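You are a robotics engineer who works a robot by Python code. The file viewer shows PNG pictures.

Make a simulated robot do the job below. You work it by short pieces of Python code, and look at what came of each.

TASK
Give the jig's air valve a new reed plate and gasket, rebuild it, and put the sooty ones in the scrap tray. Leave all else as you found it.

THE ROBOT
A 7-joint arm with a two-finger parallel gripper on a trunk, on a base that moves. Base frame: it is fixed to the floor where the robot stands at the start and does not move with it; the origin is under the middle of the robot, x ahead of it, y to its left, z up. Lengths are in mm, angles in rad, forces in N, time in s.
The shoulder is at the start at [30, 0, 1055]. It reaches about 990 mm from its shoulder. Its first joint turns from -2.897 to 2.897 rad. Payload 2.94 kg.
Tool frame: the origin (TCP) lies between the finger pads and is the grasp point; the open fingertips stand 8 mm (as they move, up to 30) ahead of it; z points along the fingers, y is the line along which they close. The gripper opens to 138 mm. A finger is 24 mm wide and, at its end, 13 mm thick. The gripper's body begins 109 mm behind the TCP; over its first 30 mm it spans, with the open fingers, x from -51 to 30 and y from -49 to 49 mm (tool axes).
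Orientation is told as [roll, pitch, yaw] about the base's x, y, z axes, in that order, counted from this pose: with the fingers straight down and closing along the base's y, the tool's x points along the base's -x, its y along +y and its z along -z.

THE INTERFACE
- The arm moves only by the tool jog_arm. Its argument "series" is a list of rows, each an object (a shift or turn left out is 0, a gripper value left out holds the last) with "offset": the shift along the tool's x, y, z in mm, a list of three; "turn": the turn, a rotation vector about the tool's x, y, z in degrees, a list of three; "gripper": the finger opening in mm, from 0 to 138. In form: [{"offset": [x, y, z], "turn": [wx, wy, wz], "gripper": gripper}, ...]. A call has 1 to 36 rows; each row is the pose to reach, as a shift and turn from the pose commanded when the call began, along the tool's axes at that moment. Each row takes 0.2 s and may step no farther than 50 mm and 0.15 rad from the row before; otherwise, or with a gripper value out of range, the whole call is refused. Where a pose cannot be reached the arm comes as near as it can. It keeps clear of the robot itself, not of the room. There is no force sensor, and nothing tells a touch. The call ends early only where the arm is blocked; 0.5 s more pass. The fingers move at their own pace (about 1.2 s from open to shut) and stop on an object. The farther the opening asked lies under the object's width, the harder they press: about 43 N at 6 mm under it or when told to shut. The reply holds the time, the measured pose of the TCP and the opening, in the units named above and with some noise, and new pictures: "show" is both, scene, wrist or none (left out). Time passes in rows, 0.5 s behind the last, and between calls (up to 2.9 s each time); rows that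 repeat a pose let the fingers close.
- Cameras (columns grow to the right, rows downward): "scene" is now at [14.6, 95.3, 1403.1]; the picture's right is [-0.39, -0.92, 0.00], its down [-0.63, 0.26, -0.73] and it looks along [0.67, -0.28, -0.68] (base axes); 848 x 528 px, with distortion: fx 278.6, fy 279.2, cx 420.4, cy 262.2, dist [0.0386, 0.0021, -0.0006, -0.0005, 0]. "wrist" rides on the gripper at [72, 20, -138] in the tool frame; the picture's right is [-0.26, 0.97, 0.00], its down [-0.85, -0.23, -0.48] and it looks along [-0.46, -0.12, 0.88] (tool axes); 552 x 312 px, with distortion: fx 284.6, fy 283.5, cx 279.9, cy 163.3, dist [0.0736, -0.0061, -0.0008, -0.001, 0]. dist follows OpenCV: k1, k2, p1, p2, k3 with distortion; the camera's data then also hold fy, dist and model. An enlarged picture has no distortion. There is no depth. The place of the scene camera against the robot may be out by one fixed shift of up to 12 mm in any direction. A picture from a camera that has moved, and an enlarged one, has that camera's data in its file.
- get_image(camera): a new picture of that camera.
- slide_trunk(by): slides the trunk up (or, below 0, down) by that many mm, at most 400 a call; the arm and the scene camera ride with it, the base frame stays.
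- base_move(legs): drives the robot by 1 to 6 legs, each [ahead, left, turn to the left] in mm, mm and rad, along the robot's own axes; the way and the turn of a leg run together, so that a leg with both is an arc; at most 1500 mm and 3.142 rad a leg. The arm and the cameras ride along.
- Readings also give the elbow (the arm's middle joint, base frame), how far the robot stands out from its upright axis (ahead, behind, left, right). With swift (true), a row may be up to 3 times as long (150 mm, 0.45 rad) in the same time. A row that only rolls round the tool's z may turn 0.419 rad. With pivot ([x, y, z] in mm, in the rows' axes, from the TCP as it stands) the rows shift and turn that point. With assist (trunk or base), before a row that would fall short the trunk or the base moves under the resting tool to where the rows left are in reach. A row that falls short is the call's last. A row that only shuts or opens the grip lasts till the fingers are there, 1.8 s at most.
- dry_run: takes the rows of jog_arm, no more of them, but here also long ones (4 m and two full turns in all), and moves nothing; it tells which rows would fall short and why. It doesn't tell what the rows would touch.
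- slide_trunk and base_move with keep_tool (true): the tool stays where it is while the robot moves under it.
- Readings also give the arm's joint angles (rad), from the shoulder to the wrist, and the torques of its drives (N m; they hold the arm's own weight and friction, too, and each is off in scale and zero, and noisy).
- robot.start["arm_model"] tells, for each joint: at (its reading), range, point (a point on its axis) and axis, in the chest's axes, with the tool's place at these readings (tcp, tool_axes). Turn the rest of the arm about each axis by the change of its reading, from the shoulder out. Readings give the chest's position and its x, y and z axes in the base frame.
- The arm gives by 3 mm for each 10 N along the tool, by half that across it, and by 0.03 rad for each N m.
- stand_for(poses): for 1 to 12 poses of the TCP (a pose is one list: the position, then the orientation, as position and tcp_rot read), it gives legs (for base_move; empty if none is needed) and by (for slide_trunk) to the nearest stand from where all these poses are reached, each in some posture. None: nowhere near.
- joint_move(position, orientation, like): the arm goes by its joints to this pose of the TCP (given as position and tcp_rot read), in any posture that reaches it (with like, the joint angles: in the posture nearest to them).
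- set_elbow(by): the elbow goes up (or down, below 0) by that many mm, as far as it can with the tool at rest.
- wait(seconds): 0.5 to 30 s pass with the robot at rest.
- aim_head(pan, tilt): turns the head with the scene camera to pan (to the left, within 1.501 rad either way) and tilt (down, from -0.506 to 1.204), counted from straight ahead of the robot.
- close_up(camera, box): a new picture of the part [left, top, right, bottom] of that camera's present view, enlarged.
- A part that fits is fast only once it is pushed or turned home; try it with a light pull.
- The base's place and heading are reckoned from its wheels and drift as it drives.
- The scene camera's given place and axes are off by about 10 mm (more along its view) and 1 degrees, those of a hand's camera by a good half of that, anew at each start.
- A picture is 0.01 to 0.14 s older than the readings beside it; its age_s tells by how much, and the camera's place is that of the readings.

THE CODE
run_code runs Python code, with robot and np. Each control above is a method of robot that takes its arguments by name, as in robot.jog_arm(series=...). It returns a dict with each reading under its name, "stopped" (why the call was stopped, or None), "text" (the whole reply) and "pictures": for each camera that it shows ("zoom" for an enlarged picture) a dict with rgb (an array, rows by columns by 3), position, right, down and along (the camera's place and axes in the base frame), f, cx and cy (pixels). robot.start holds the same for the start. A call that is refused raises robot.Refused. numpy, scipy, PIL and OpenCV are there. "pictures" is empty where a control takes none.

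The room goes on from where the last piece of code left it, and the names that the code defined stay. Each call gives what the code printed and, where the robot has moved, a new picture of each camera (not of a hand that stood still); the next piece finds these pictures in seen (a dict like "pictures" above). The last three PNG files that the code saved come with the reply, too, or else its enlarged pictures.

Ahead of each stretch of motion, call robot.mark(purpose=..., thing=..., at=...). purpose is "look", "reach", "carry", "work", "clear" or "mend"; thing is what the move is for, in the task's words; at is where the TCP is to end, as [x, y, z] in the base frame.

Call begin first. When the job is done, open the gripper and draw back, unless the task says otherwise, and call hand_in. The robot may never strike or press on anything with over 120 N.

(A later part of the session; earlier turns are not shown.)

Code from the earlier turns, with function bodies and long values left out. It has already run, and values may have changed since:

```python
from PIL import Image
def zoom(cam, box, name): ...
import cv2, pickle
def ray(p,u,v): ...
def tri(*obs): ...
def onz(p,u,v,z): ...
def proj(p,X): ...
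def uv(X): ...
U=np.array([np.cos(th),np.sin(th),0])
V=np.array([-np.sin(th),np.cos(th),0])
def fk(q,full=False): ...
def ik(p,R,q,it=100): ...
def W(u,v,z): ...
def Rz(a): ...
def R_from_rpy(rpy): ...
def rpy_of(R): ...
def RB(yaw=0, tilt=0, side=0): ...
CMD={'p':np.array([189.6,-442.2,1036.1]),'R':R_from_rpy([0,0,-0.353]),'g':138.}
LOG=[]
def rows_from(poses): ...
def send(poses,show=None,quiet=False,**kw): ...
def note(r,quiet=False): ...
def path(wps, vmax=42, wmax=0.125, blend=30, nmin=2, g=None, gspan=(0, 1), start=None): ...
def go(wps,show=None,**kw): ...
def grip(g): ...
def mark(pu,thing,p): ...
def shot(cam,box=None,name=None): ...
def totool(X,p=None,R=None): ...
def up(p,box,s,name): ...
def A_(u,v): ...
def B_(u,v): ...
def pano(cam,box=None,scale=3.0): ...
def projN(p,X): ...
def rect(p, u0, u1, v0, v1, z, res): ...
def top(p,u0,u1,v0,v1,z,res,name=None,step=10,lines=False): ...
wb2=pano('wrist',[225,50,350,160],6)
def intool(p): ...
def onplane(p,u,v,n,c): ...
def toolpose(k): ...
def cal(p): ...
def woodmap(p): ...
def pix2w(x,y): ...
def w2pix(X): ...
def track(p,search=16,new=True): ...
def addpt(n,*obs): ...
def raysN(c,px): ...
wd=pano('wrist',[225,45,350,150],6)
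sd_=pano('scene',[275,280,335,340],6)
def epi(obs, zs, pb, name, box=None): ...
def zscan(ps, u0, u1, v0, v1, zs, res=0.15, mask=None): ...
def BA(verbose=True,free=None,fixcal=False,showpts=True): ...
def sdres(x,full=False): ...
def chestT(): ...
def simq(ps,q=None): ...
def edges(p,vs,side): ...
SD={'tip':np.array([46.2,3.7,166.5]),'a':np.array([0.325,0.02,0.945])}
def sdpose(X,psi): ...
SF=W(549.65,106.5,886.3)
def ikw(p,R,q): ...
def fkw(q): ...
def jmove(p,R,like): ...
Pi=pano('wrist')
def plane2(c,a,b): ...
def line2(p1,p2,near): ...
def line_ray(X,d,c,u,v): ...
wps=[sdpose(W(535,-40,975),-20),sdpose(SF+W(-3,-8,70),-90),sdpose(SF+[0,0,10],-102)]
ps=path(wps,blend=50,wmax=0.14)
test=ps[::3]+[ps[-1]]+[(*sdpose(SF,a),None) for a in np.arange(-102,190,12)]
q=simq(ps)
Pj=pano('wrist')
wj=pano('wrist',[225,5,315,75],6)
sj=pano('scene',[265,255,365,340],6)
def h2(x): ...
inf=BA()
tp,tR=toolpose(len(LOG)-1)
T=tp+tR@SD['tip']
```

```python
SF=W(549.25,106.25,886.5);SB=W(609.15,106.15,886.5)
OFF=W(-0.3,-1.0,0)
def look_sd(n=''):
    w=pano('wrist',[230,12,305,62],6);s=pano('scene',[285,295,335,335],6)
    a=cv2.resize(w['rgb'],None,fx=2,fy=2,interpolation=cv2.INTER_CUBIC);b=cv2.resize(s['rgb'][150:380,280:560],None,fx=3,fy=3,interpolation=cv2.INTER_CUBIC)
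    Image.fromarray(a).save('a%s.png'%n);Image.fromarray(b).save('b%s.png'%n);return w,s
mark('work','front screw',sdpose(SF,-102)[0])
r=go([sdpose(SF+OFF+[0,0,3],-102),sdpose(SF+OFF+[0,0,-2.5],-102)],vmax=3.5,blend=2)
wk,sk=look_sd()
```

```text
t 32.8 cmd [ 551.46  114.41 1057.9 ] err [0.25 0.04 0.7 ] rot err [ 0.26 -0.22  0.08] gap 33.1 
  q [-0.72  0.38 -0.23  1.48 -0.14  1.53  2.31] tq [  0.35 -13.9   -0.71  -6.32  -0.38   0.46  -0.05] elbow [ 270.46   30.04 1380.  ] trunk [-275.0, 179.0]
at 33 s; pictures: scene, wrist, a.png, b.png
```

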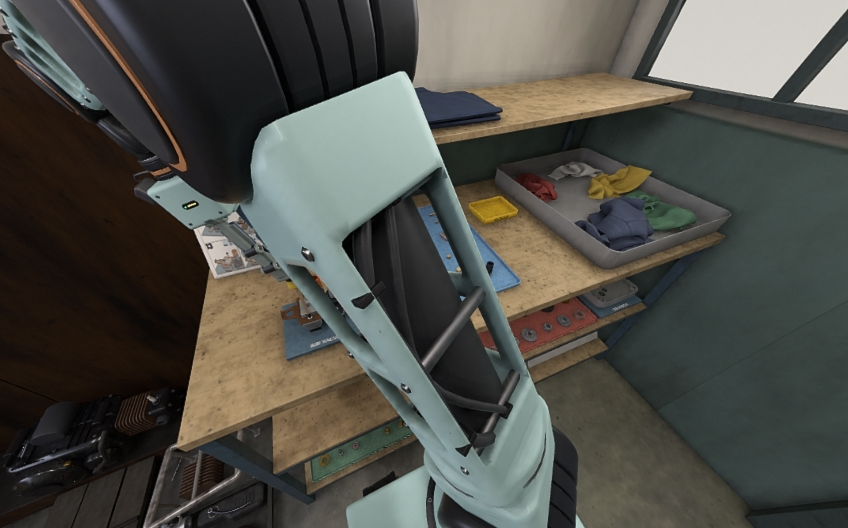

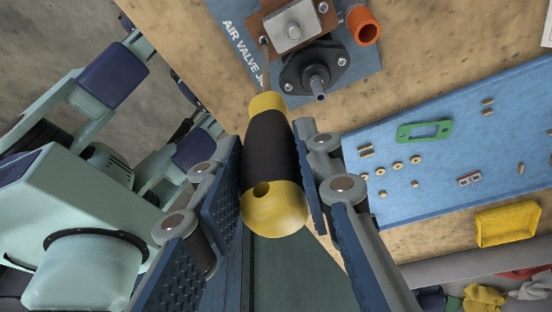

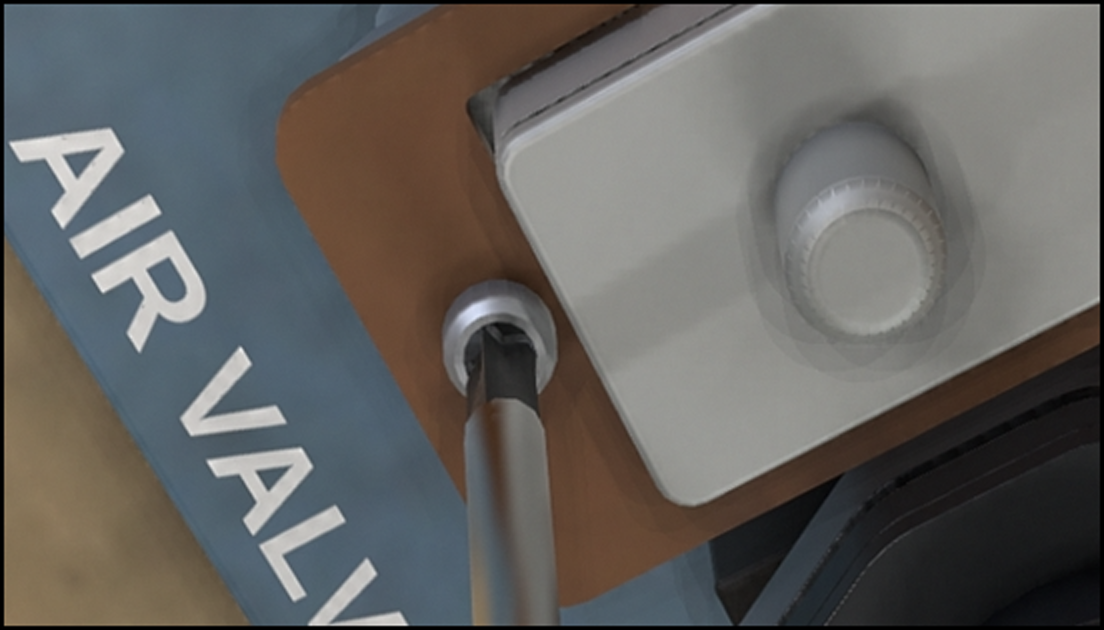

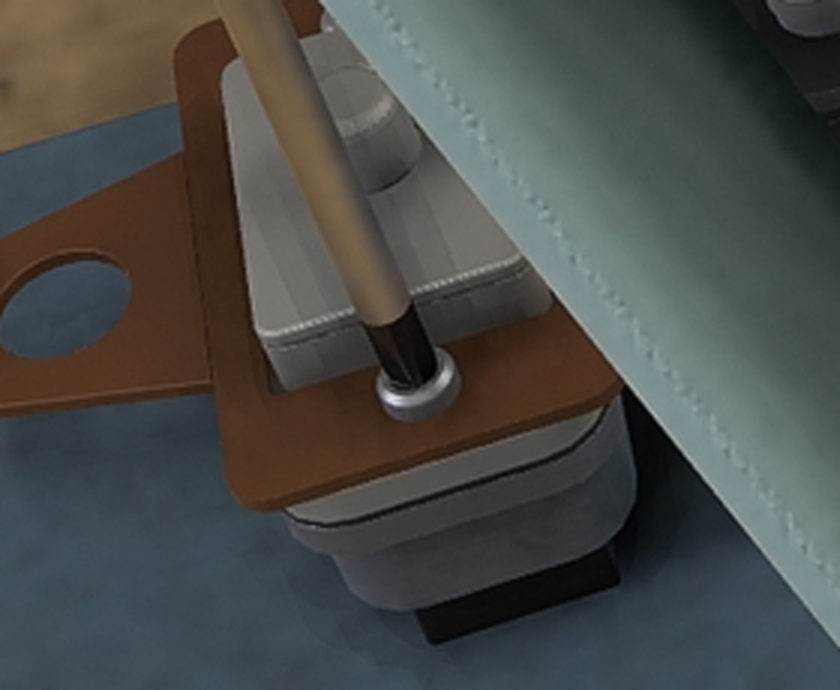

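```python
def stroke(X,a0,a1,z0,z1,step=8.2,off0=None,off1=None,ease=2):
    tot=abs(a1-a0)/step;n=int(np.ceil(tot+ease));tt=np.linspace(0,n,n*50+1);vel=np.clip(np.minimum(tt,n-tt)/min(ease,n/2),0,1);s=np.r_[0,np.cumsum((vel[1:]+vel[:-1])/2)];s/=s[-1]
    off0=np.zeros(3) if off0 is None else off0;off1=off0 if off1 is None else off1
    return [(*sdpose(X+off0+(off1-off0)*f+[0,0,z0+(z1-z0)*f],a0+(a1-a0)*f),None) for f in s[50::50]]
ps=[(*sdpose(SF+OFF+[0,0,-4],-102),None),(*sdpose(SF+OFF+[0,0,-5],-102),None)]+stroke(SF,-102,33,-5,-4.7,off0=OFF,off1=OFF*0.3)
r=send(ps)
wl,sl=look_sd()
```

```text
t 37.3 cmd [ 540.91  101.25 1055.7 ] err [-0.02 -0.81  3.7 ] rot err [ 0.32 -0.7  -0.24] gap 33.1 
  q [-0.61 -0.08 -0.22  2.04  0.04  0.84 -0.2 ] tq [ 0.22 -6.38 -0.08 -4.82 -0.48  0.05  0.02] elbow [ 148.4  -75.5 1413. ] trunk [-275.0, 179.0]
at 37 s; pictures: scene, wrist, a.png, b.png
```

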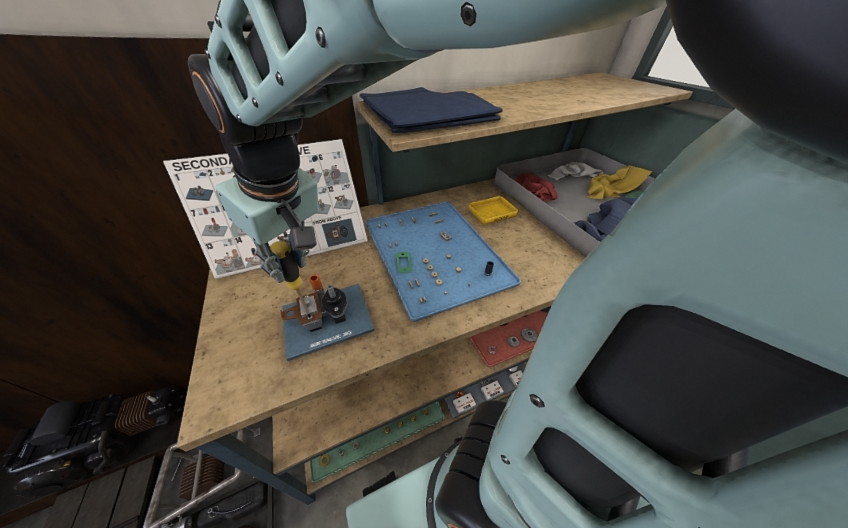

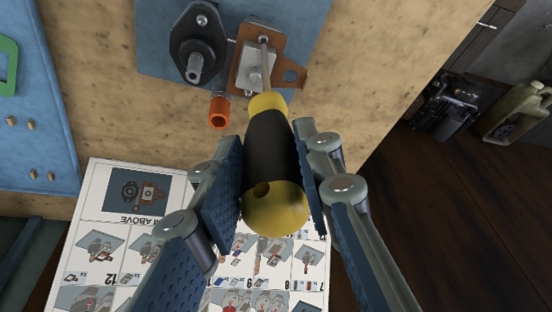

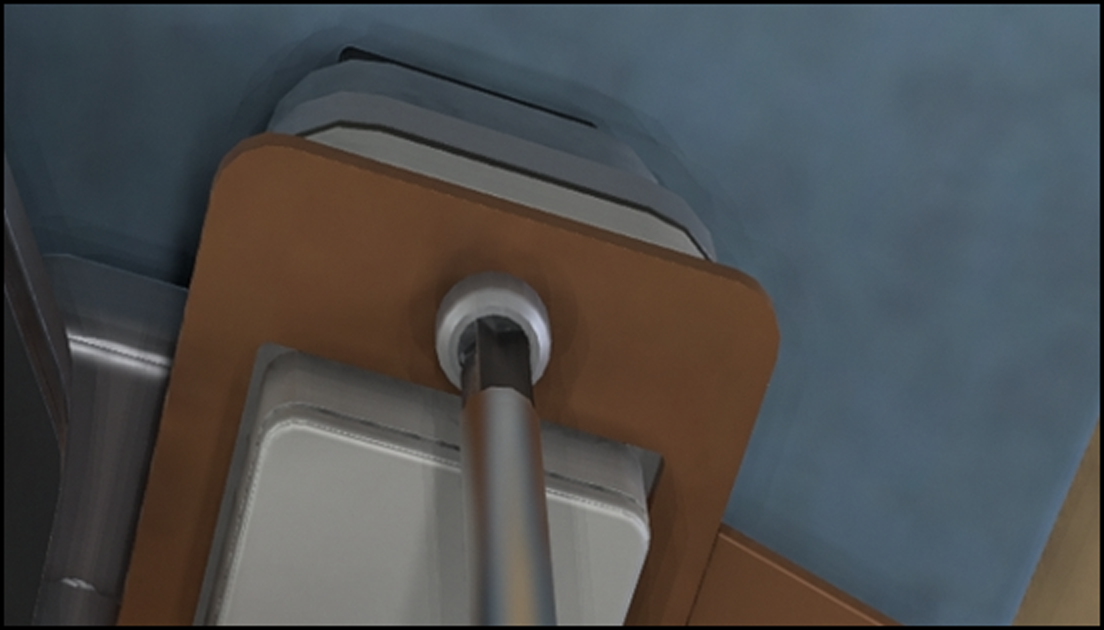

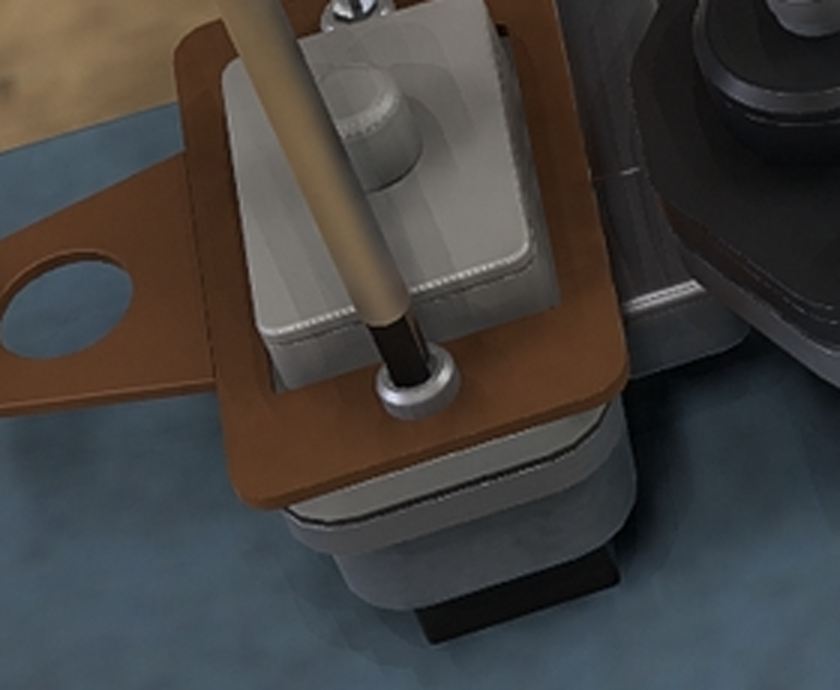

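```python
ps=stroke(SF,33,183,-4.2,-3.4,off0=OFF*0.3,off1=OFF*0)+[(*sdpose(SF+[0,0,z],183),None) for z in (0,4,6)]
r=send(ps)
wm,sm=look_sd()
def headz(s,X,ref=None,X0=None):
    # rise of a screw head against reference scene picture, by matching the head's front rim
    ref=ref or sd_;X0=X if X0 is None else X0
    def patch(p,z,pad=0):
        g=rect(cal(p),X@U-6.5-pad,X@U+0+pad,X@V-5-pad,X@V+5+pad,z,0.1);return cv2.cvtColor(g,cv2.COLOR_RGB2HSV)[...,1].astype(np.float32)
    a=patch(ref,X[2]);zs=np.arange(-1,12,0.05);cc=[cv2.matchTemplate(patch(s,X[2]+z),a,cv2.TM_CCOEFF_NORMED)[0,0] for z in zs]
    i=int(np.argmax(cc));return round(float(zs[i]),2),round(float(cc[i]),2)
print([headz(s,SF) for s in (sj,sk,sl,sm)])
```

```text
t 42.4 cmd [ 558.75  106.19 1066.4 ] err [-0.16  0.02  0.3 ] rot err [ 0.16 -0.04 -0.01] gap 33.1 
  q [-0.47  0.44 -0.2   1.35  0.18  1.67 -2.93] tq [  0.19 -14.95  -0.31  -6.49   0.1    0.71   0.06] elbow [ 312.07    7.31 1366.6 ] trunk [-275.0, 179.0]
[(0.0, 0.99), (-0.3, 0.93), (-0.1, 0.94), (0.55, 0.99)]
at 42 s; pictures: scene, wrist, a.png, b.png
```

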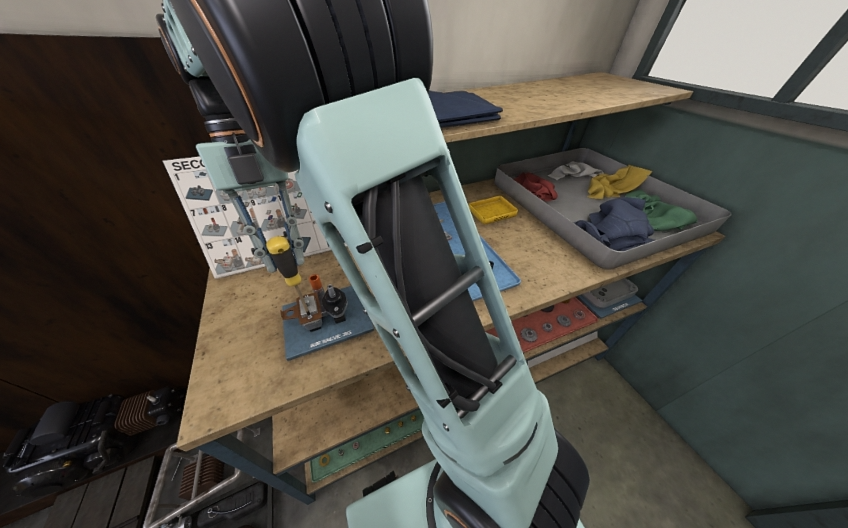

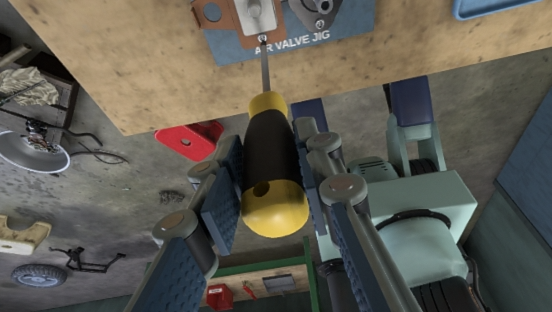

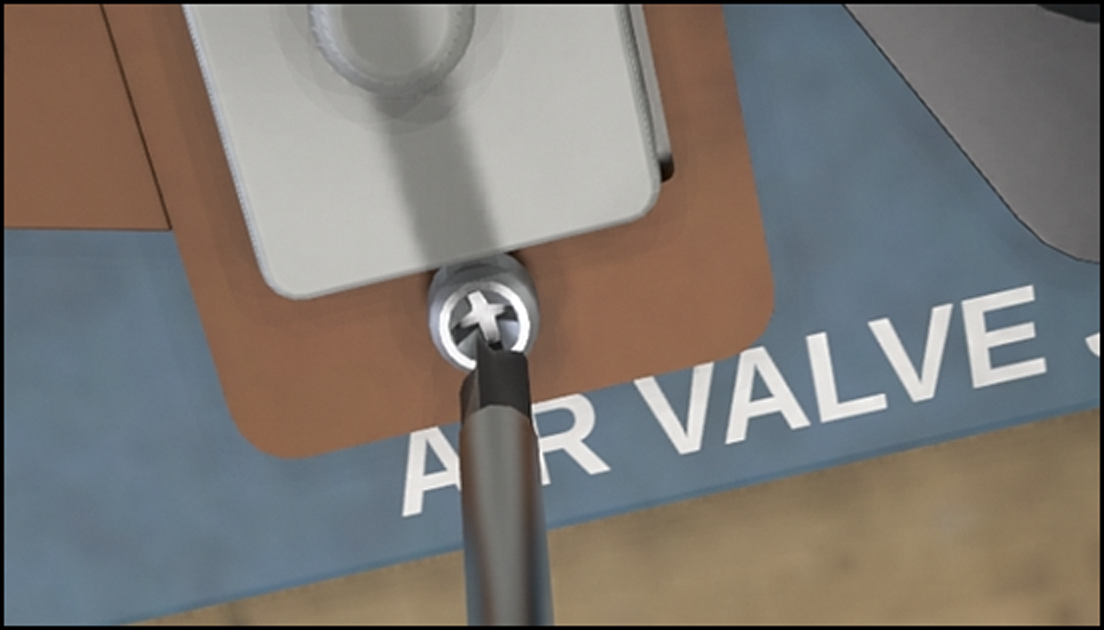

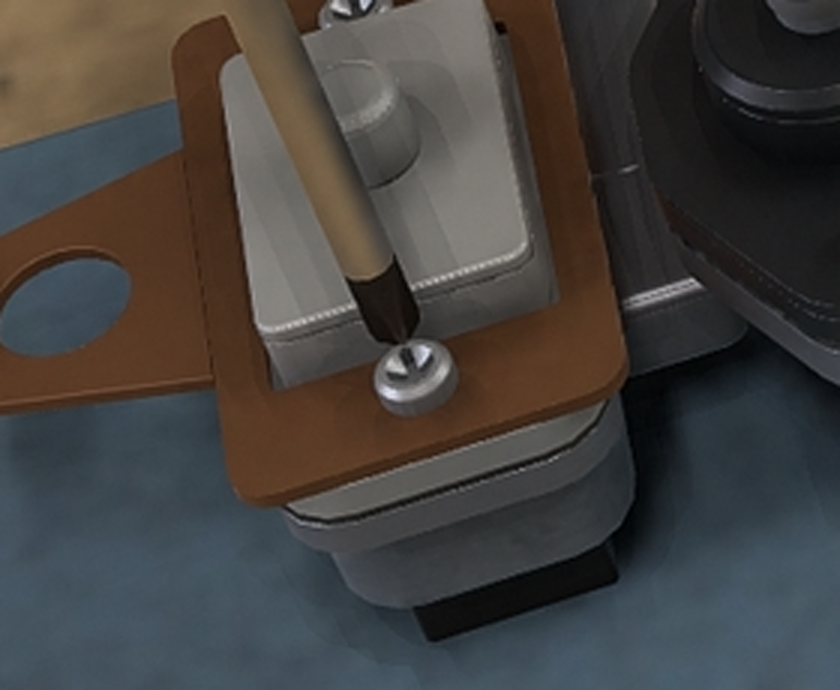

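```python
def shift(s,ref,box,z,res=0.1,pad=1.5,ch='g'):
    def g(p,pd):
        im=rect(cal(p),box[0]-pd,box[1]+pd,box[2]-pd,box[3]+pd,z,res)
        return (cv2.cvtColor(im,cv2.COLOR_RGB2HSV)[...,1] if ch=='s' else cv2.cvtColor(im,cv2.COLOR_RGB2GRAY)).astype(np.float32)
    cc=cv2.matchTemplate(g(s,pad),g(ref,0),cv2.TM_CCOEFF_NORMED);j,i=np.unravel_index(cc.argmax(),cc.shape)
    dx=dy=0
    if 0<i<cc.shape[1]-1 and 0<j<cc.shape[0]-1:
        dx=(cc[j,i-1]-cc[j,i+1])/(2*(cc[j,i-1]-2*cc[j,i]+cc[j,i+1]));dy=(cc[j-1,i]-cc[j+1,i])/(2*(cc[j-1,i]-2*cc[j,i]+cc[j+1,i]))
    return np.array([pad-(j+dy)*res,pad-(i+dx)*res,cc[j,i]])
def rise(s,X=None,ref=None,pad=6):
    X=SF if X is None else X;ref=ref or sd_
    a=shift(s,ref,(X@U-6,X@U+1,X@V-5,X@V+5),X[2],pad=pad,ch='s');b=shift(s,ref,(555,585,132,156),886.5,ch='s');c=shift(s,ref,(520,540,90,130),886.5,ch='g')
    o=cal(s)['position'];k=(o[2]-X[2])/((X-o)@U)
    return 'head',a,'bracket',b,'body',c,'rise %.2f'%((a[0]-c[0])*k)
for s in (sj,sk,sl,sm): print(*rise(s))
print(track(pano('wrist'),search=14));inf=BA(free=[len(LOG)-1],fixcal=True,showpts=False)
def crossang(w,X,dz=-1.5):
    im=rect(cal(w),X@U-6,X@U+6,X@V-6,X@V+6,X[2]+dz,0.025);return im
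Image.fromarray(np.hstack([crossang(w,SF) for w in (wd,wj,wm)])).save('a.png')
```

```text
head [ 0.04 -0.02  0.99] bracket [ 0.03 -0.04  0.99] body [ 0.03 -0.03  0.97] rise 0.01
head [-0.4  -0.08  0.89] bracket [ 0.03 -0.09  0.99] body [ 0.04 -0.09  0.98] rise -0.52
head [-0.18 -0.08  0.91] bracket [-0.15 -0.3   0.99] body [ 0.12 -0.28  0.97] rise -0.36
head [0.38 0.12 0.99] bracket [-0.19 -0.17  0.99] body [ 0.1  -0.15  0.96] rise 0.34
(59, 57)
 pose 14 [ 0.36 -1.51  0.1 ] [0.05 0.01 0.03]
at 42 s; pictures: a.png
```

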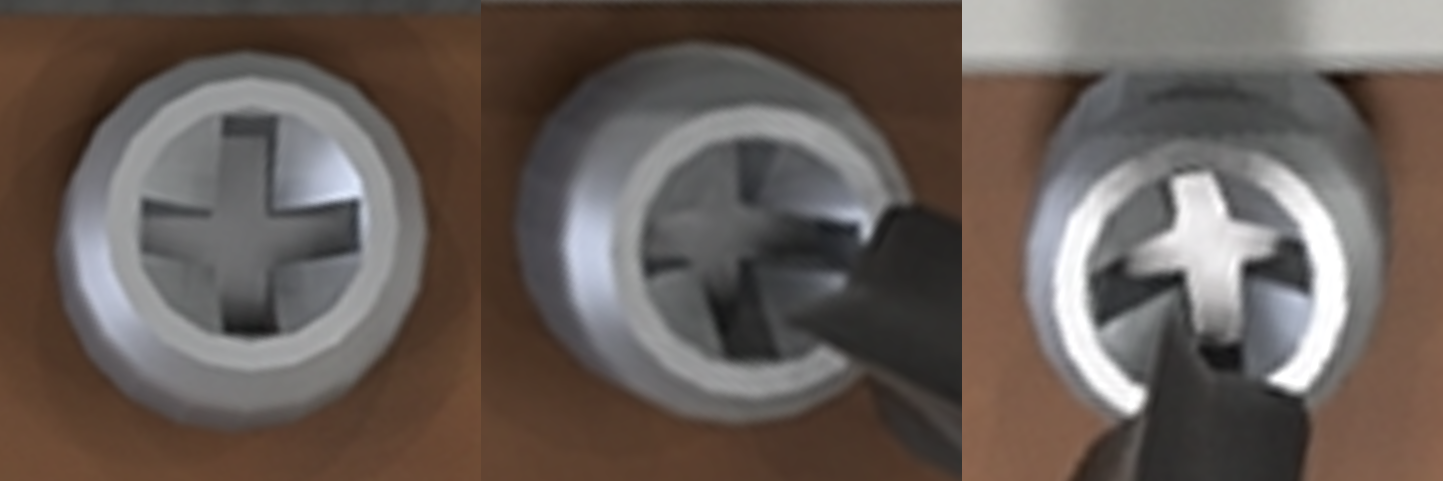

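```python
def back(X0,X1,a0,a1,z0,z1,zmid=None,step=17,off1=None):
    ps=stroke(X0,a0,a1,z0,z1,step=step,off0=np.zeros(3),off1=(X1-X0)+(0 if off1 is None else off1),ease=3)
    if zmid:
        n=len(ps);ps=[(p+[0,0,zmid*min(1,np.sin(np.pi*(i+1)/n)*1.5)],R,g) for i,(p,R,g) in enumerate(ps)]
    return ps
mark('work','front screw',sdpose(SF,-93)[0])
r=send(back(SF,SF,183,-93,6,5,zmid=3,off1=OFF*0.7),swift=True)
wn,sn=look_sd()
```

```text
t 46.6 cmd [ 550.09  114.99 1065.4 ] err [0.44 0.09 0.7 ] rot err [-0.16  0.07  0.11] gap 33.1 
  q [-0.73  0.34 -0.19  1.5  -0.2   1.51  2.19] tq [ -0.52 -13.76  -0.68  -6.71  -0.53   0.53   0.04] elbow [ 261.76   25.02 1383.9 ] trunk [-275.0, 179.0]
at 47 s; pictures: scene, wrist, a.png, b.png
```

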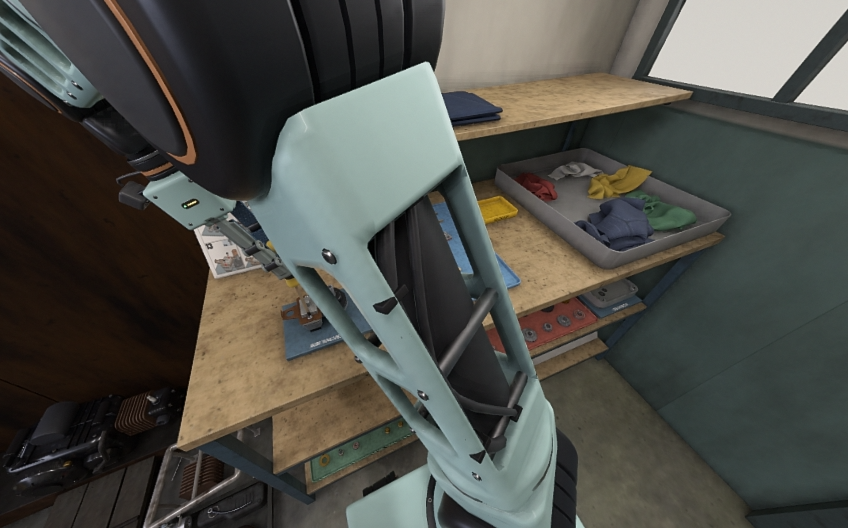

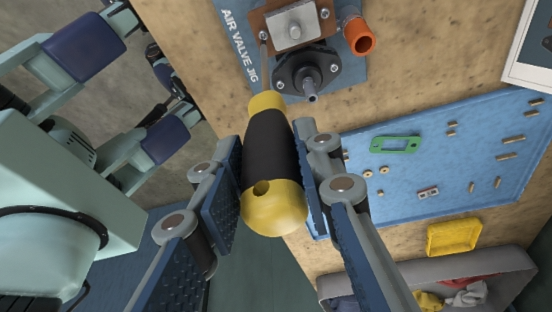

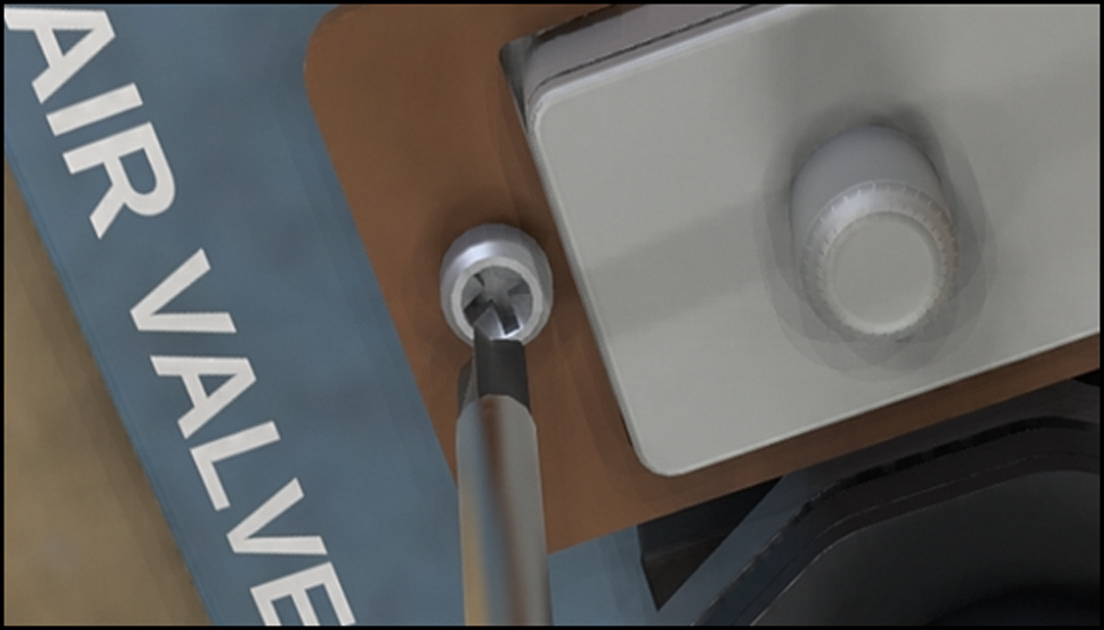

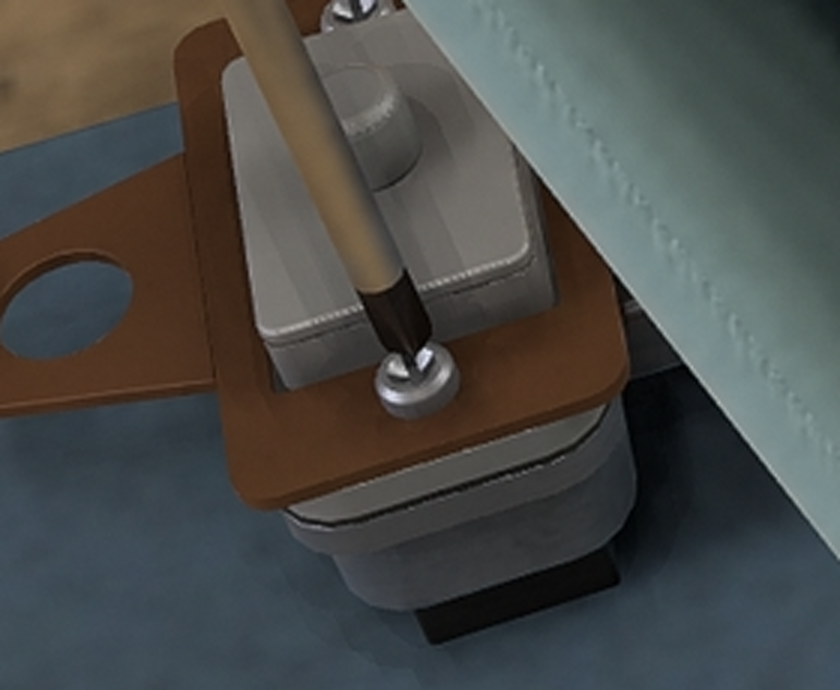

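```python
def turn(X,a0,a1,zs,ze,off=None,up=6,step=10.3,lift=True):
    off=np.zeros(3) if off is None else off
    ps=[(*sdpose(X+off+[0,0,z],a0),None) for z in (zs+5.5,zs+2,zs)]+stroke(X,a0,a1,zs,ze,step=step,off0=off,off1=off*0)
    if lift: ps+=[(*sdpose(X+[0,0,z],a1),None) for z in (ze+3,ze+7,ze+3.5+up)]
    return ps
ps=turn(SF,-93,183,-4.0,-3.2,off=W(0.1,0,0));print(len(ps))
r=send(ps,swift=True)
wo,so_=look_sd();print(*rise(so_))
Image.fromarray(np.hstack([crossang(w,SF) for w in (wm,wo)])).save('c.png')
```

```text
35
t 53.9 cmd [ 558.75  106.19 1066.7 ] err [-0.34 -1.54  1.3 ] rot err [-0.17 -0.18 -0.03] gap 33.1 
  q [-0.43  0.44 -0.13  1.35  0.15  1.67 -2.9 ] tq [  0.08 -14.96  -0.23  -6.64   0.15   0.69   0.07] elbow [ 314.99    0.82 1367.1 ] trunk [-275.0, 179.0]
head [0.89 0.23 0.99] bracket [-0.17 -0.17  0.99] body [ 0.12 -0.11  0.96] rise 0.92
at 54 s; pictures: scene, wrist, a.png, b.png, c.png
```

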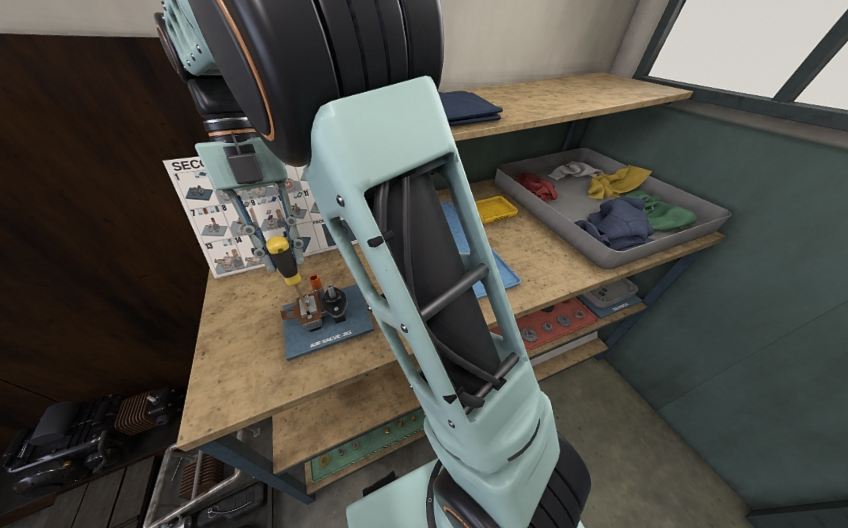

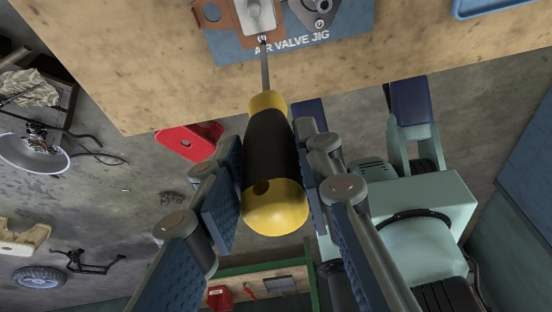

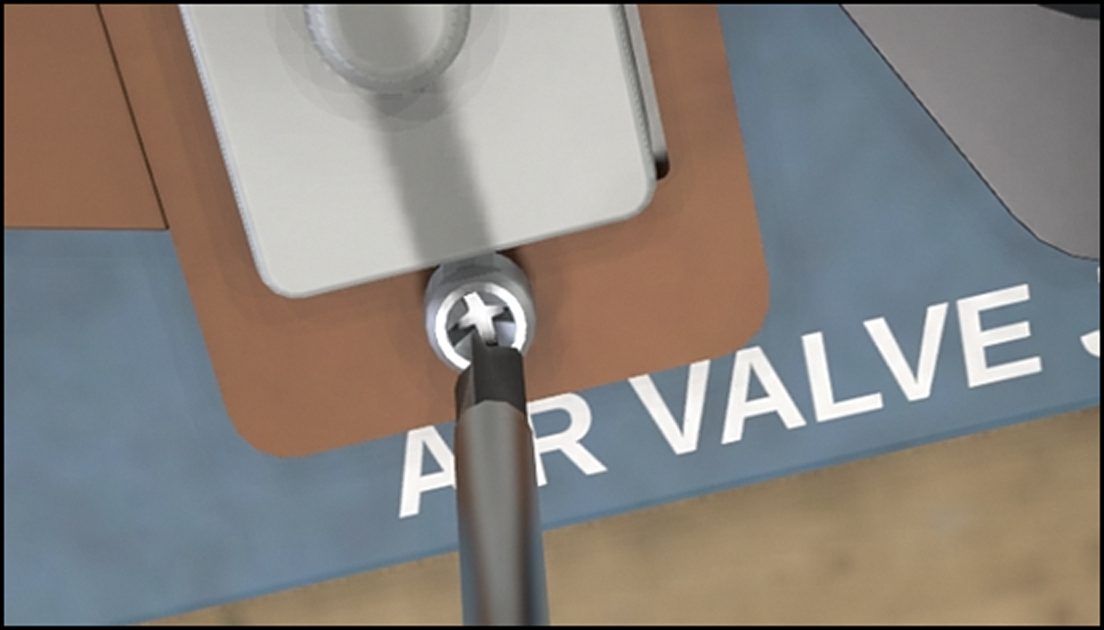

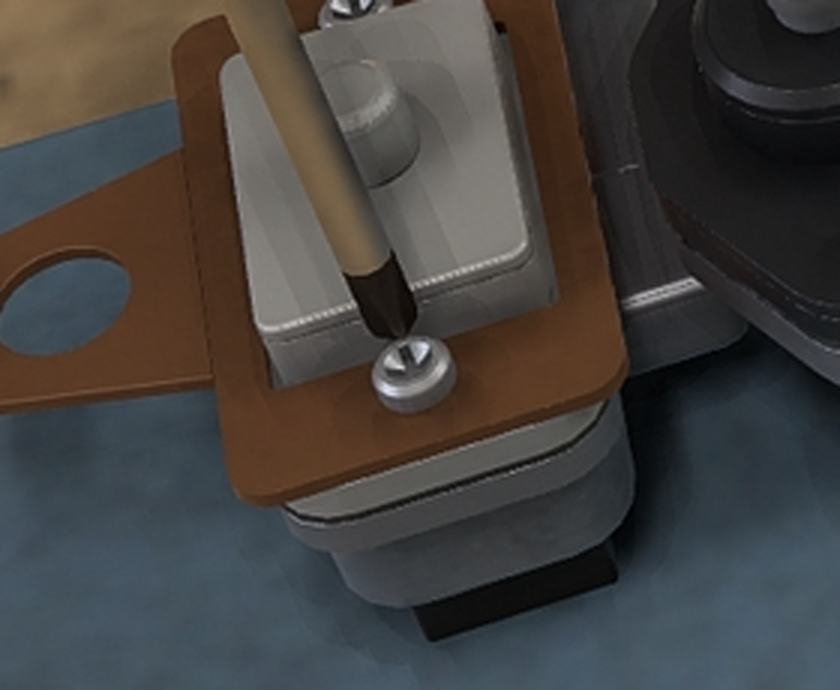

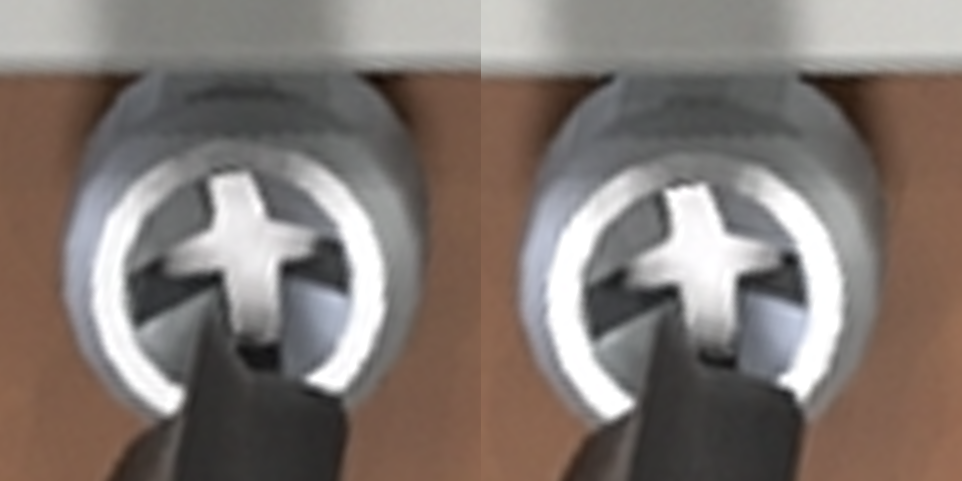

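```python
def gray(p): return cv2.cvtColor(p['rgb'],cv2.COLOR_RGB2GRAY).astype(np.float32)
def find(p,ref,c,hw,hh,s=25,mask=None):
    # where ref's patch about pixel c lies in p (same camera, maybe other crop)
    k=p['f']/ref['f'];M=np.array([[k,0,p['cx']-k*ref['cx']],[0,k,p['cy']-k*ref['cy']]])
    g=cv2.warpAffine(gray(p),M,ref['rgb'].shape[1::-1],flags=cv2.INTER_CUBIC|cv2.WARP_INVERSE_MAP);g=np.pad(g,60,mode='edge')
    x,y=int(round(c[0])),int(round(c[1]));t=gray(ref)[y-hh:y+hh+1,x-hw:x+hw+1]
    cc=np.nan_to_num(cv2.matchTemplate(g[y+60-hh-s:y+60+hh+s+1,x+60-hw-s:x+60+hw+s+1],t,cv2.TM_CCOEFF_NORMED,mask=mask));j,i=np.unravel_index(cc.argmax(),cc.shape);dx=dy=0
    if 0<i<2*s and 0<j<2*s:
        dx=(cc[j,i-1]-cc[j,i+1])/(2*(cc[j,i-1]-2*cc[j,i]+cc[j,i+1]));dy=(cc[j-1,i]-cc[j+1,i])/(2*(cc[j-1,i]-2*cc[j,i]+cc[j+1,i]))
    return np.array([i-s+dx,j-s+dy]),float(cc[j,i])
def ringc(w,X):
    # centre of the screw head's top ring on the plane z=X[2], by circular edge matching
    res=0.05;im=rect(cal(w),X@U-7,X@U+7,X@V-7,X@V+7,X[2],res);g=cv2.GaussianBlur(cv2.cvtColor(im,cv2.COLOR_RGB2GRAY).astype(np.float32),(0,0),1.5)
    an=np.linspace(0,2*np.pi,72,endpoint=False);d=np.arange(-50,51,1.0);best=None
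    def samp(r):
        k=np.zeros((201,201),np.float32)
        for a in an: k[int(round(100+r/res*np.sin(a))),int(round(100+r/res*np.cos(a)))]+=1/72
        return cv2.filter2D(g,-1,k)
    sc=2*samp(3.15)-samp(2.6)-samp(3.8);sc=sc[80:201,80:201];j,i=np.unravel_index(sc.argmax(),sc.shape)
    return W(X@U+7-(j+80)*res,X@V+7-(i+80)*res,X[2]),float(sc.max())
TIPREF=(wn,np.array([h2(485),h2(335)]),np.array([h2(494),h2(395)]))
def tipnow(w):
    ref,tip,base=TIPREF;d,cc=find(w,ref,base,15,22,s=14)
    c=intool(ref);o,e=ray(c,*(tip+d));P=o+e*((SD['tip']-o)@SD['a'])/(e@SD['a']);return P,cc
def aim(w,X):
    tp,tR=toolpose(w['log']);P,cc=tipnow(w);C,sc=ringc(w,X);e=C-(tp+tR@P);return e,P,cc,sc
for w,X in [(wj,SF),(wm,SF+[0,0,.4]),(wn,SF+[0,0,.4]),(wo,SF+[0,0,.9])]:
    e,P,cc,sc=aim(w,X);print(uv(e),P,round(cc,2),round(sc))
```

```text
[-0.56 -2.03 -9.83] [ 47.5    2.89 167.5 ] 0.97 84
[-0.58 -1.46 -5.71] [ 46.97   0.51 167.73] 0.66 158
[ 1.18  0.33 -5.04] [ 47.92   2.38 167.37] 1.0 81
[-0.89 -1.52 -6.15] [ 47.11   0.1  167.69] 0.64 147
at 54 s; pictures: none, as the robot has not moved
```

```python
def snap_sd():
    return pano('wrist',[230,12,305,62],6),pano('scene',[285,295,335,335],6)
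def show_sd(w,s,name='a.png'):
    a=w['rgb'][40:290,130:390];b=cv2.resize(s['rgb'][170:340,320:520],(294,250),interpolation=cv2.INTER_CUBIC)
    return np.hstack([a,b])
def locate(search=14):
    P=pano('wrist',scale=2.0);n=track(P,search=search,new=False);BA(verbose=False,free=[len(LOG)-1],fixcal=True);return P
def corrected(X,h,psi):
    locate();w,s=snap_sd();e,P,cc,sc=aim(w,X+[0,0,h])
    if cc>0.85 and np.linalg.norm(P-SD['tip'])<2.5: SD['tip']=P
    else: print('tip match poor',cc,P)
    off=CMD['p']+CMD['R']@SD['tip']+e-X;off[2]=0
    print('aim',uv(e),'tip',P,'cc %.2f %.0f'%(cc,sc),'off',uv(off));return off,e,w,s
H={'F':0.92,'B':0.0};ims=[]
def cycle_out(X,key,X0=None,a0=-93,a1=183,zmid=3):
    h=H[key];X0=X if X0 is None else X0
    z0=(CMD['p']+CMD['R']@SD['tip'])[2]-X[2]
    r=send(back(X0,X,183,a0,z0,h+5,zmid=zmid),swift=True,quiet=True)
    if r['stopped']: return None
    off,e,w,s=corrected(X,h,a0);ims.append(show_sd(w,s))
    if np.linalg.norm(e[:2])>3: return None
    r=send(turn(X,a0,a1,h-4.4,h-3.8,off=off,up=5.5),swift=True,quiet=True)
    if r['stopped']: return None
    w,s=snap_sd();ims.append(show_sd(w,s));return w,s
for i in range(2):
    o=cycle_out(SF,'F')
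    if o is None: break
    x=rise(o[1]);print(*x);h=float(x[-1].split()[1]);d=h-H['F'];H['F']=h
    if d<0.35: break
Image.fromarray(np.vstack([np.hstack(ims[i:i+2]) for i in range(0,len(ims)-1,2)])).save('a.png')
```

```text
aim [ 1.49 -1.97 -5.36] tip [ 48.37   2.08 167.22] cc 0.97 56 off [ 0.41 -0.33  0.  ]
head [1.48 0.33 0.99] bracket [-0.1  -0.19  0.99] body [ 0.19 -0.03  0.96] rise 1.55
aim [ 0.59 -1.12 -4.78] tip [ 50.03   1.91 166.66] cc 0.93 68 off [0.52 0.65 0.  ]
head [1.86 0.44 0.99] bracket [-0.07 -0.17  0.99] body [ 0.2  -0.04  0.95] rise 1.99
at 78 s; pictures: scene, wrist, a.png
```

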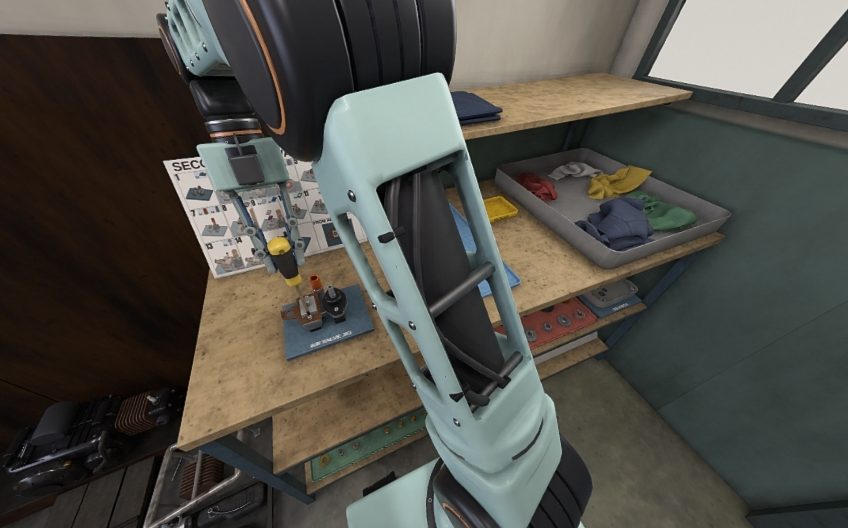

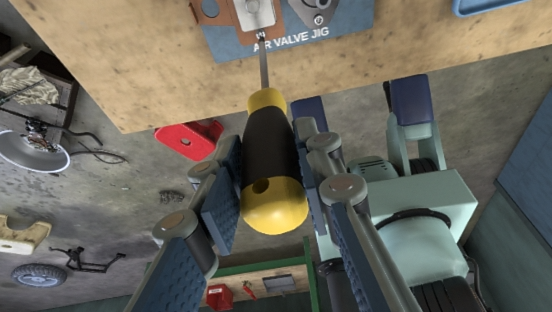

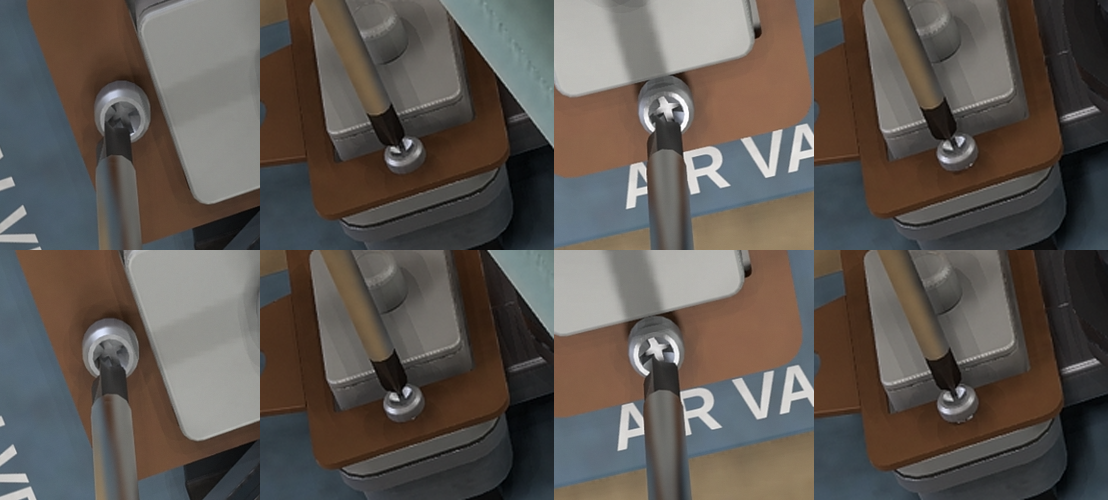

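```python
locate()
w=pano('wrist',[238,20,292,100],6);s=pano('scene',[270,270,330,330],6)
a=cv2.resize(w['rgb'][:,170:370],None,fx=2,fy=2,interpolation=cv2.INTER_CUBIC);b=cv2.resize(s['rgb'][130:440,360:540],None,fx=3,fy=3,interpolation=cv2.INTER_CUBIC)
Hh=max(a.shape[0],b.shape[0]);pad=lambda x:np.pad(x,((0,Hh-x.shape[0]),(0,0),(0,0)))
tp,tR=toolpose(len(LOG)-1)
for sdist in (0,15,50,85):
    X=tp+tR@(SD['tip']-sdist*SD['a']);pw=(projN(cal(w),X)-[170,0]+.5)*2-.5;pq=(projN(cal(s),X)-[360,130]+.5)*3-.5;print(sdist,pw,pq+[400,0])
    cv2.circle(a,tuple(np.round(pw).astype(int).tolist()),2,(255,0,0),-1);cv2.circle(b,tuple(np.round(pq).astype(int).tolist()),2,(255,0,0),-1)
Image.fromarray(np.hstack([pad(a),pad(b)])).save('a.png')
```

```text
0 [169.34 203.86] [739.38 662.49]
15 [173.71 288.09] [704.63 586.12]
50 [185.39 512.87] [618.59 396.99]
85 [199.68 787.99] [524.83 190.88]
at 78 s; pictures: a.png
```

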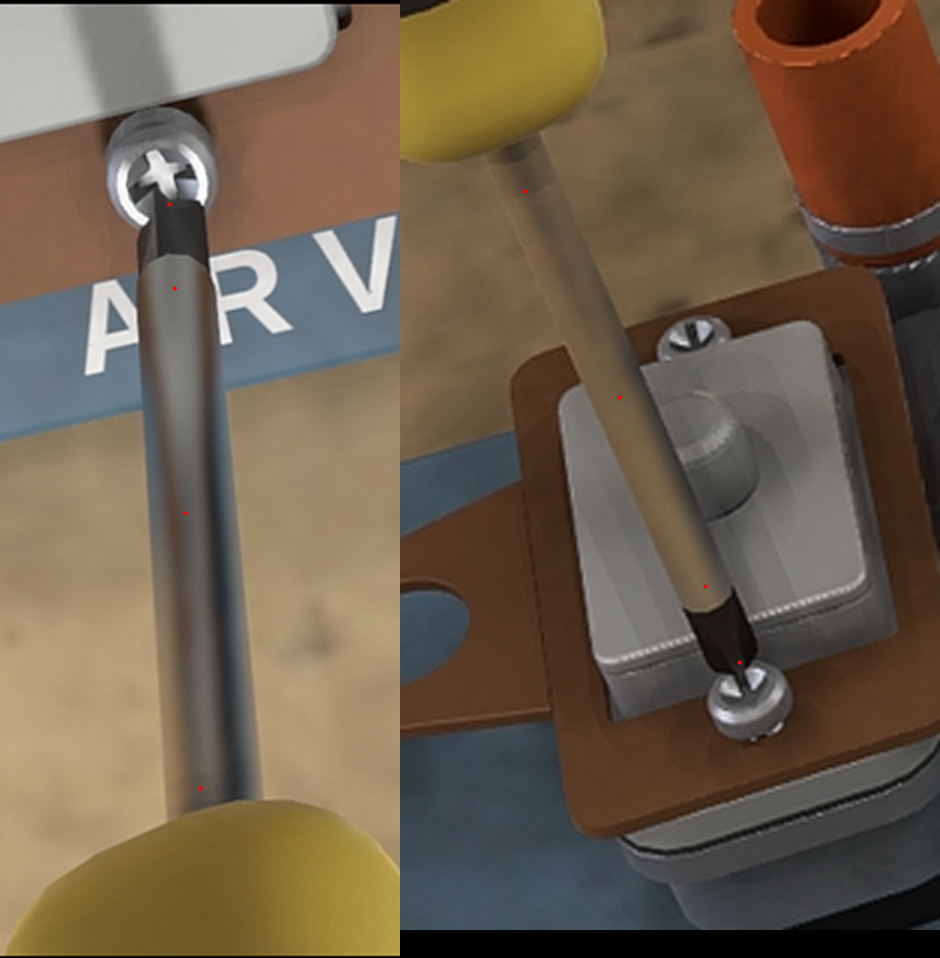

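```python
X,e=tri((cal(w),170+h2(165),h2(200)),(cal(s),360+(340+.5)/3-.5,130+(675+.5)/3-.5));P=totool(X,tp,tR);print(P,e)
grip0=np.array([46.87,3.26,167.7])-165*np.array([0.3211,0.0217,0.9468])
def settip(P):
    SD['tip']=np.array(P);a=P-grip0;a[1]=(P[1]/3.26)*0.0217*165;SD['a']=a/np.linalg.norm(a)
settip(P*0.6+SD['tip']*0.4);print(SD)
ims=[]
def run_out(X,key,n,ref=None):
    for i in range(n):
        o=cycle_out(X,key)
        if o is None: print('halt');break
        x=rise(o[1],X,ref);print(*x);h=float(x[-1].split()[1]);d=h-H[key];H[key]=h
        if d<0.3: break
    if len(ims)%2: ims.append(ims[-1]*0)
    Image.fromarray(np.vstack([np.hstack(ims[i:i+2]) for i in range(0,len(ims)-1,2)])).save('a.png');ims.clear()
run_out(SF,'F',2)
```

```text
[ 50.27   1.52 168.49] [0.01, 0.01]
{'tip': array([ 50.18,   1.68, 167.76]), 'a': array([0.34, 0.01, 0.94])}
tip match poor 0.7300843000411987 [ 50.25   1.41 167.73]
aim [-0.5  -0.25 -5.65] tip [ 50.25   1.41 167.73] cc 0.73 77 off [-0.5  -0.25  0.  ]
head [2.23 0.48 0.97] bracket [-0.07 -0.19  0.99] body [ 0.2  -0.03  0.95] rise 2.43
tip match poor 0.7527878284454346 [ 50.33   1.11 167.71]
aim [ 1.55 -0.07 -6.04] tip [ 50.33   1.11 167.71] cc 0.75 67 off [ 1.55 -0.07  0.  ]
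head [2.14 0.11 0.97] bracket [-0.16 -0.21  0.99] body [ 0.1  -0.05  0.95] rise 2.44
at 102 s; pictures: scene, wrist, a.png
```

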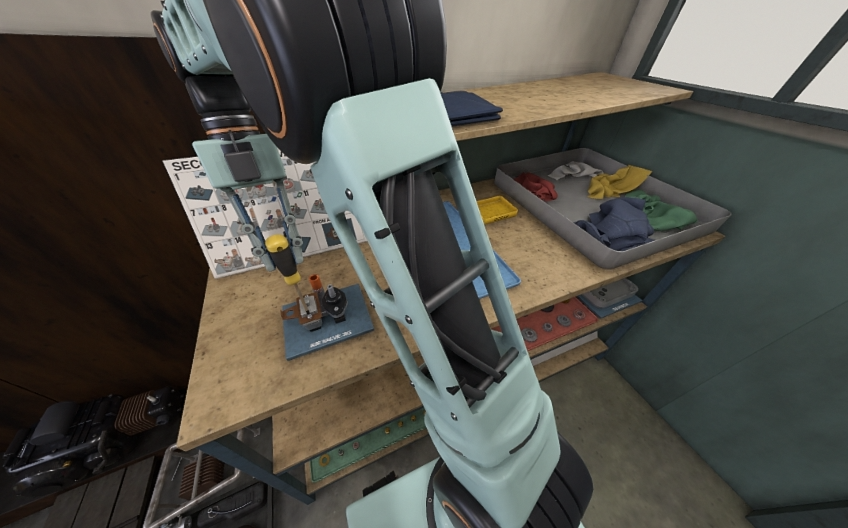

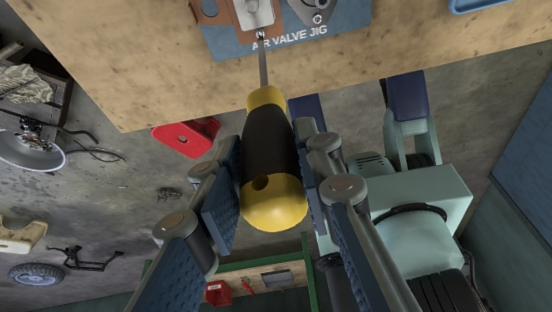

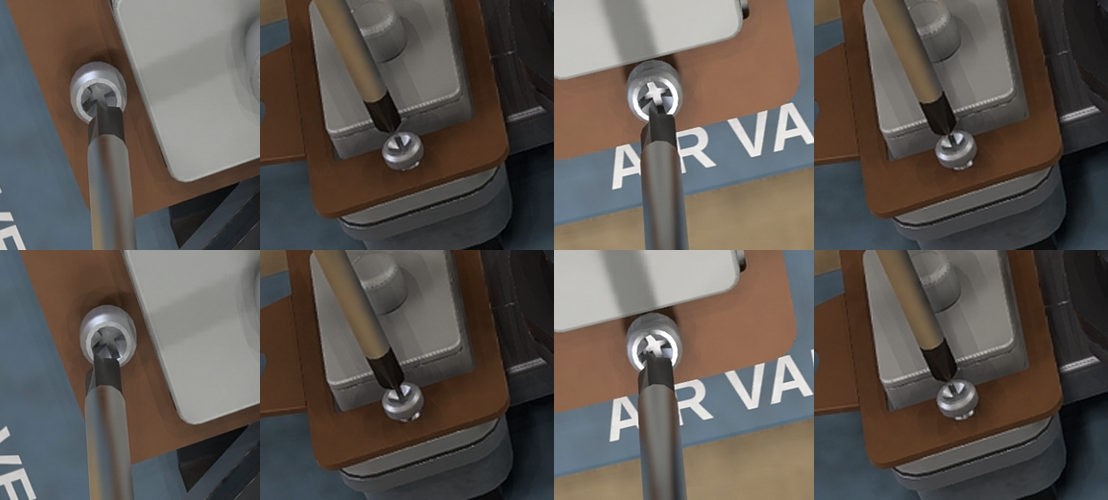

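```python
def tipview(sbox=(270,270,330,330),crop=(130,440,360,540)):
    locate()
    w=pano('wrist',[238,20,292,100],6);s=pano('scene',list(sbox),6);y0,y1,x0,x1=crop
    a=cv2.resize(w['rgb'][:310,170:370],None,fx=2,fy=2,interpolation=cv2.INTER_CUBIC);b=cv2.resize(s['rgb'][y0:y1,x0:x1],None,fx=2,fy=2,interpolation=cv2.INTER_CUBIC)
    Hh=max(a.shape[0],b.shape[0]);pad=lambda x:np.pad(x,((0,Hh-x.shape[0]),(0,0),(0,0)))
    tp,tR=toolpose(len(LOG)-1)
    for sdist in (0,50,85):
        X=tp+tR@(SD['tip']-sdist*SD['a']);pw=(projN(cal(w),X)-[170,0]+.5)*2-.5;pq=(projN(cal(s),X)-[x0,y0]+.5)*2-.5;print(sdist,pw,pq+[400,0])
        cv2.circle(a,tuple(np.round(pw).astype(int).tolist()),1,(255,0,0),-1);cv2.circle(b,tuple(np.round(pq).astype(int).tolist()),1,(255,0,0),-1)
    Image.fromarray(np.hstack([pad(a),pad(b)])).save('a.png')
    def solve(pw,pq):
        X,e=tri((cal(w),170+h2(pw[0]),h2(pw[1])),(cal(s),x0+h2(pq[0]-400),y0+h2(pq[1])));return totool(X,tp,tR),e
    return solve,w,s
solve,w_,s_=tipview()
```

```text
0 [166.65 201.57] [623.91 433.13]
50 [193.46 519.17] [542.5  255.66]
85 [217.19 800.32] [479.27 117.81]
at 102 s; pictures: a.png
```

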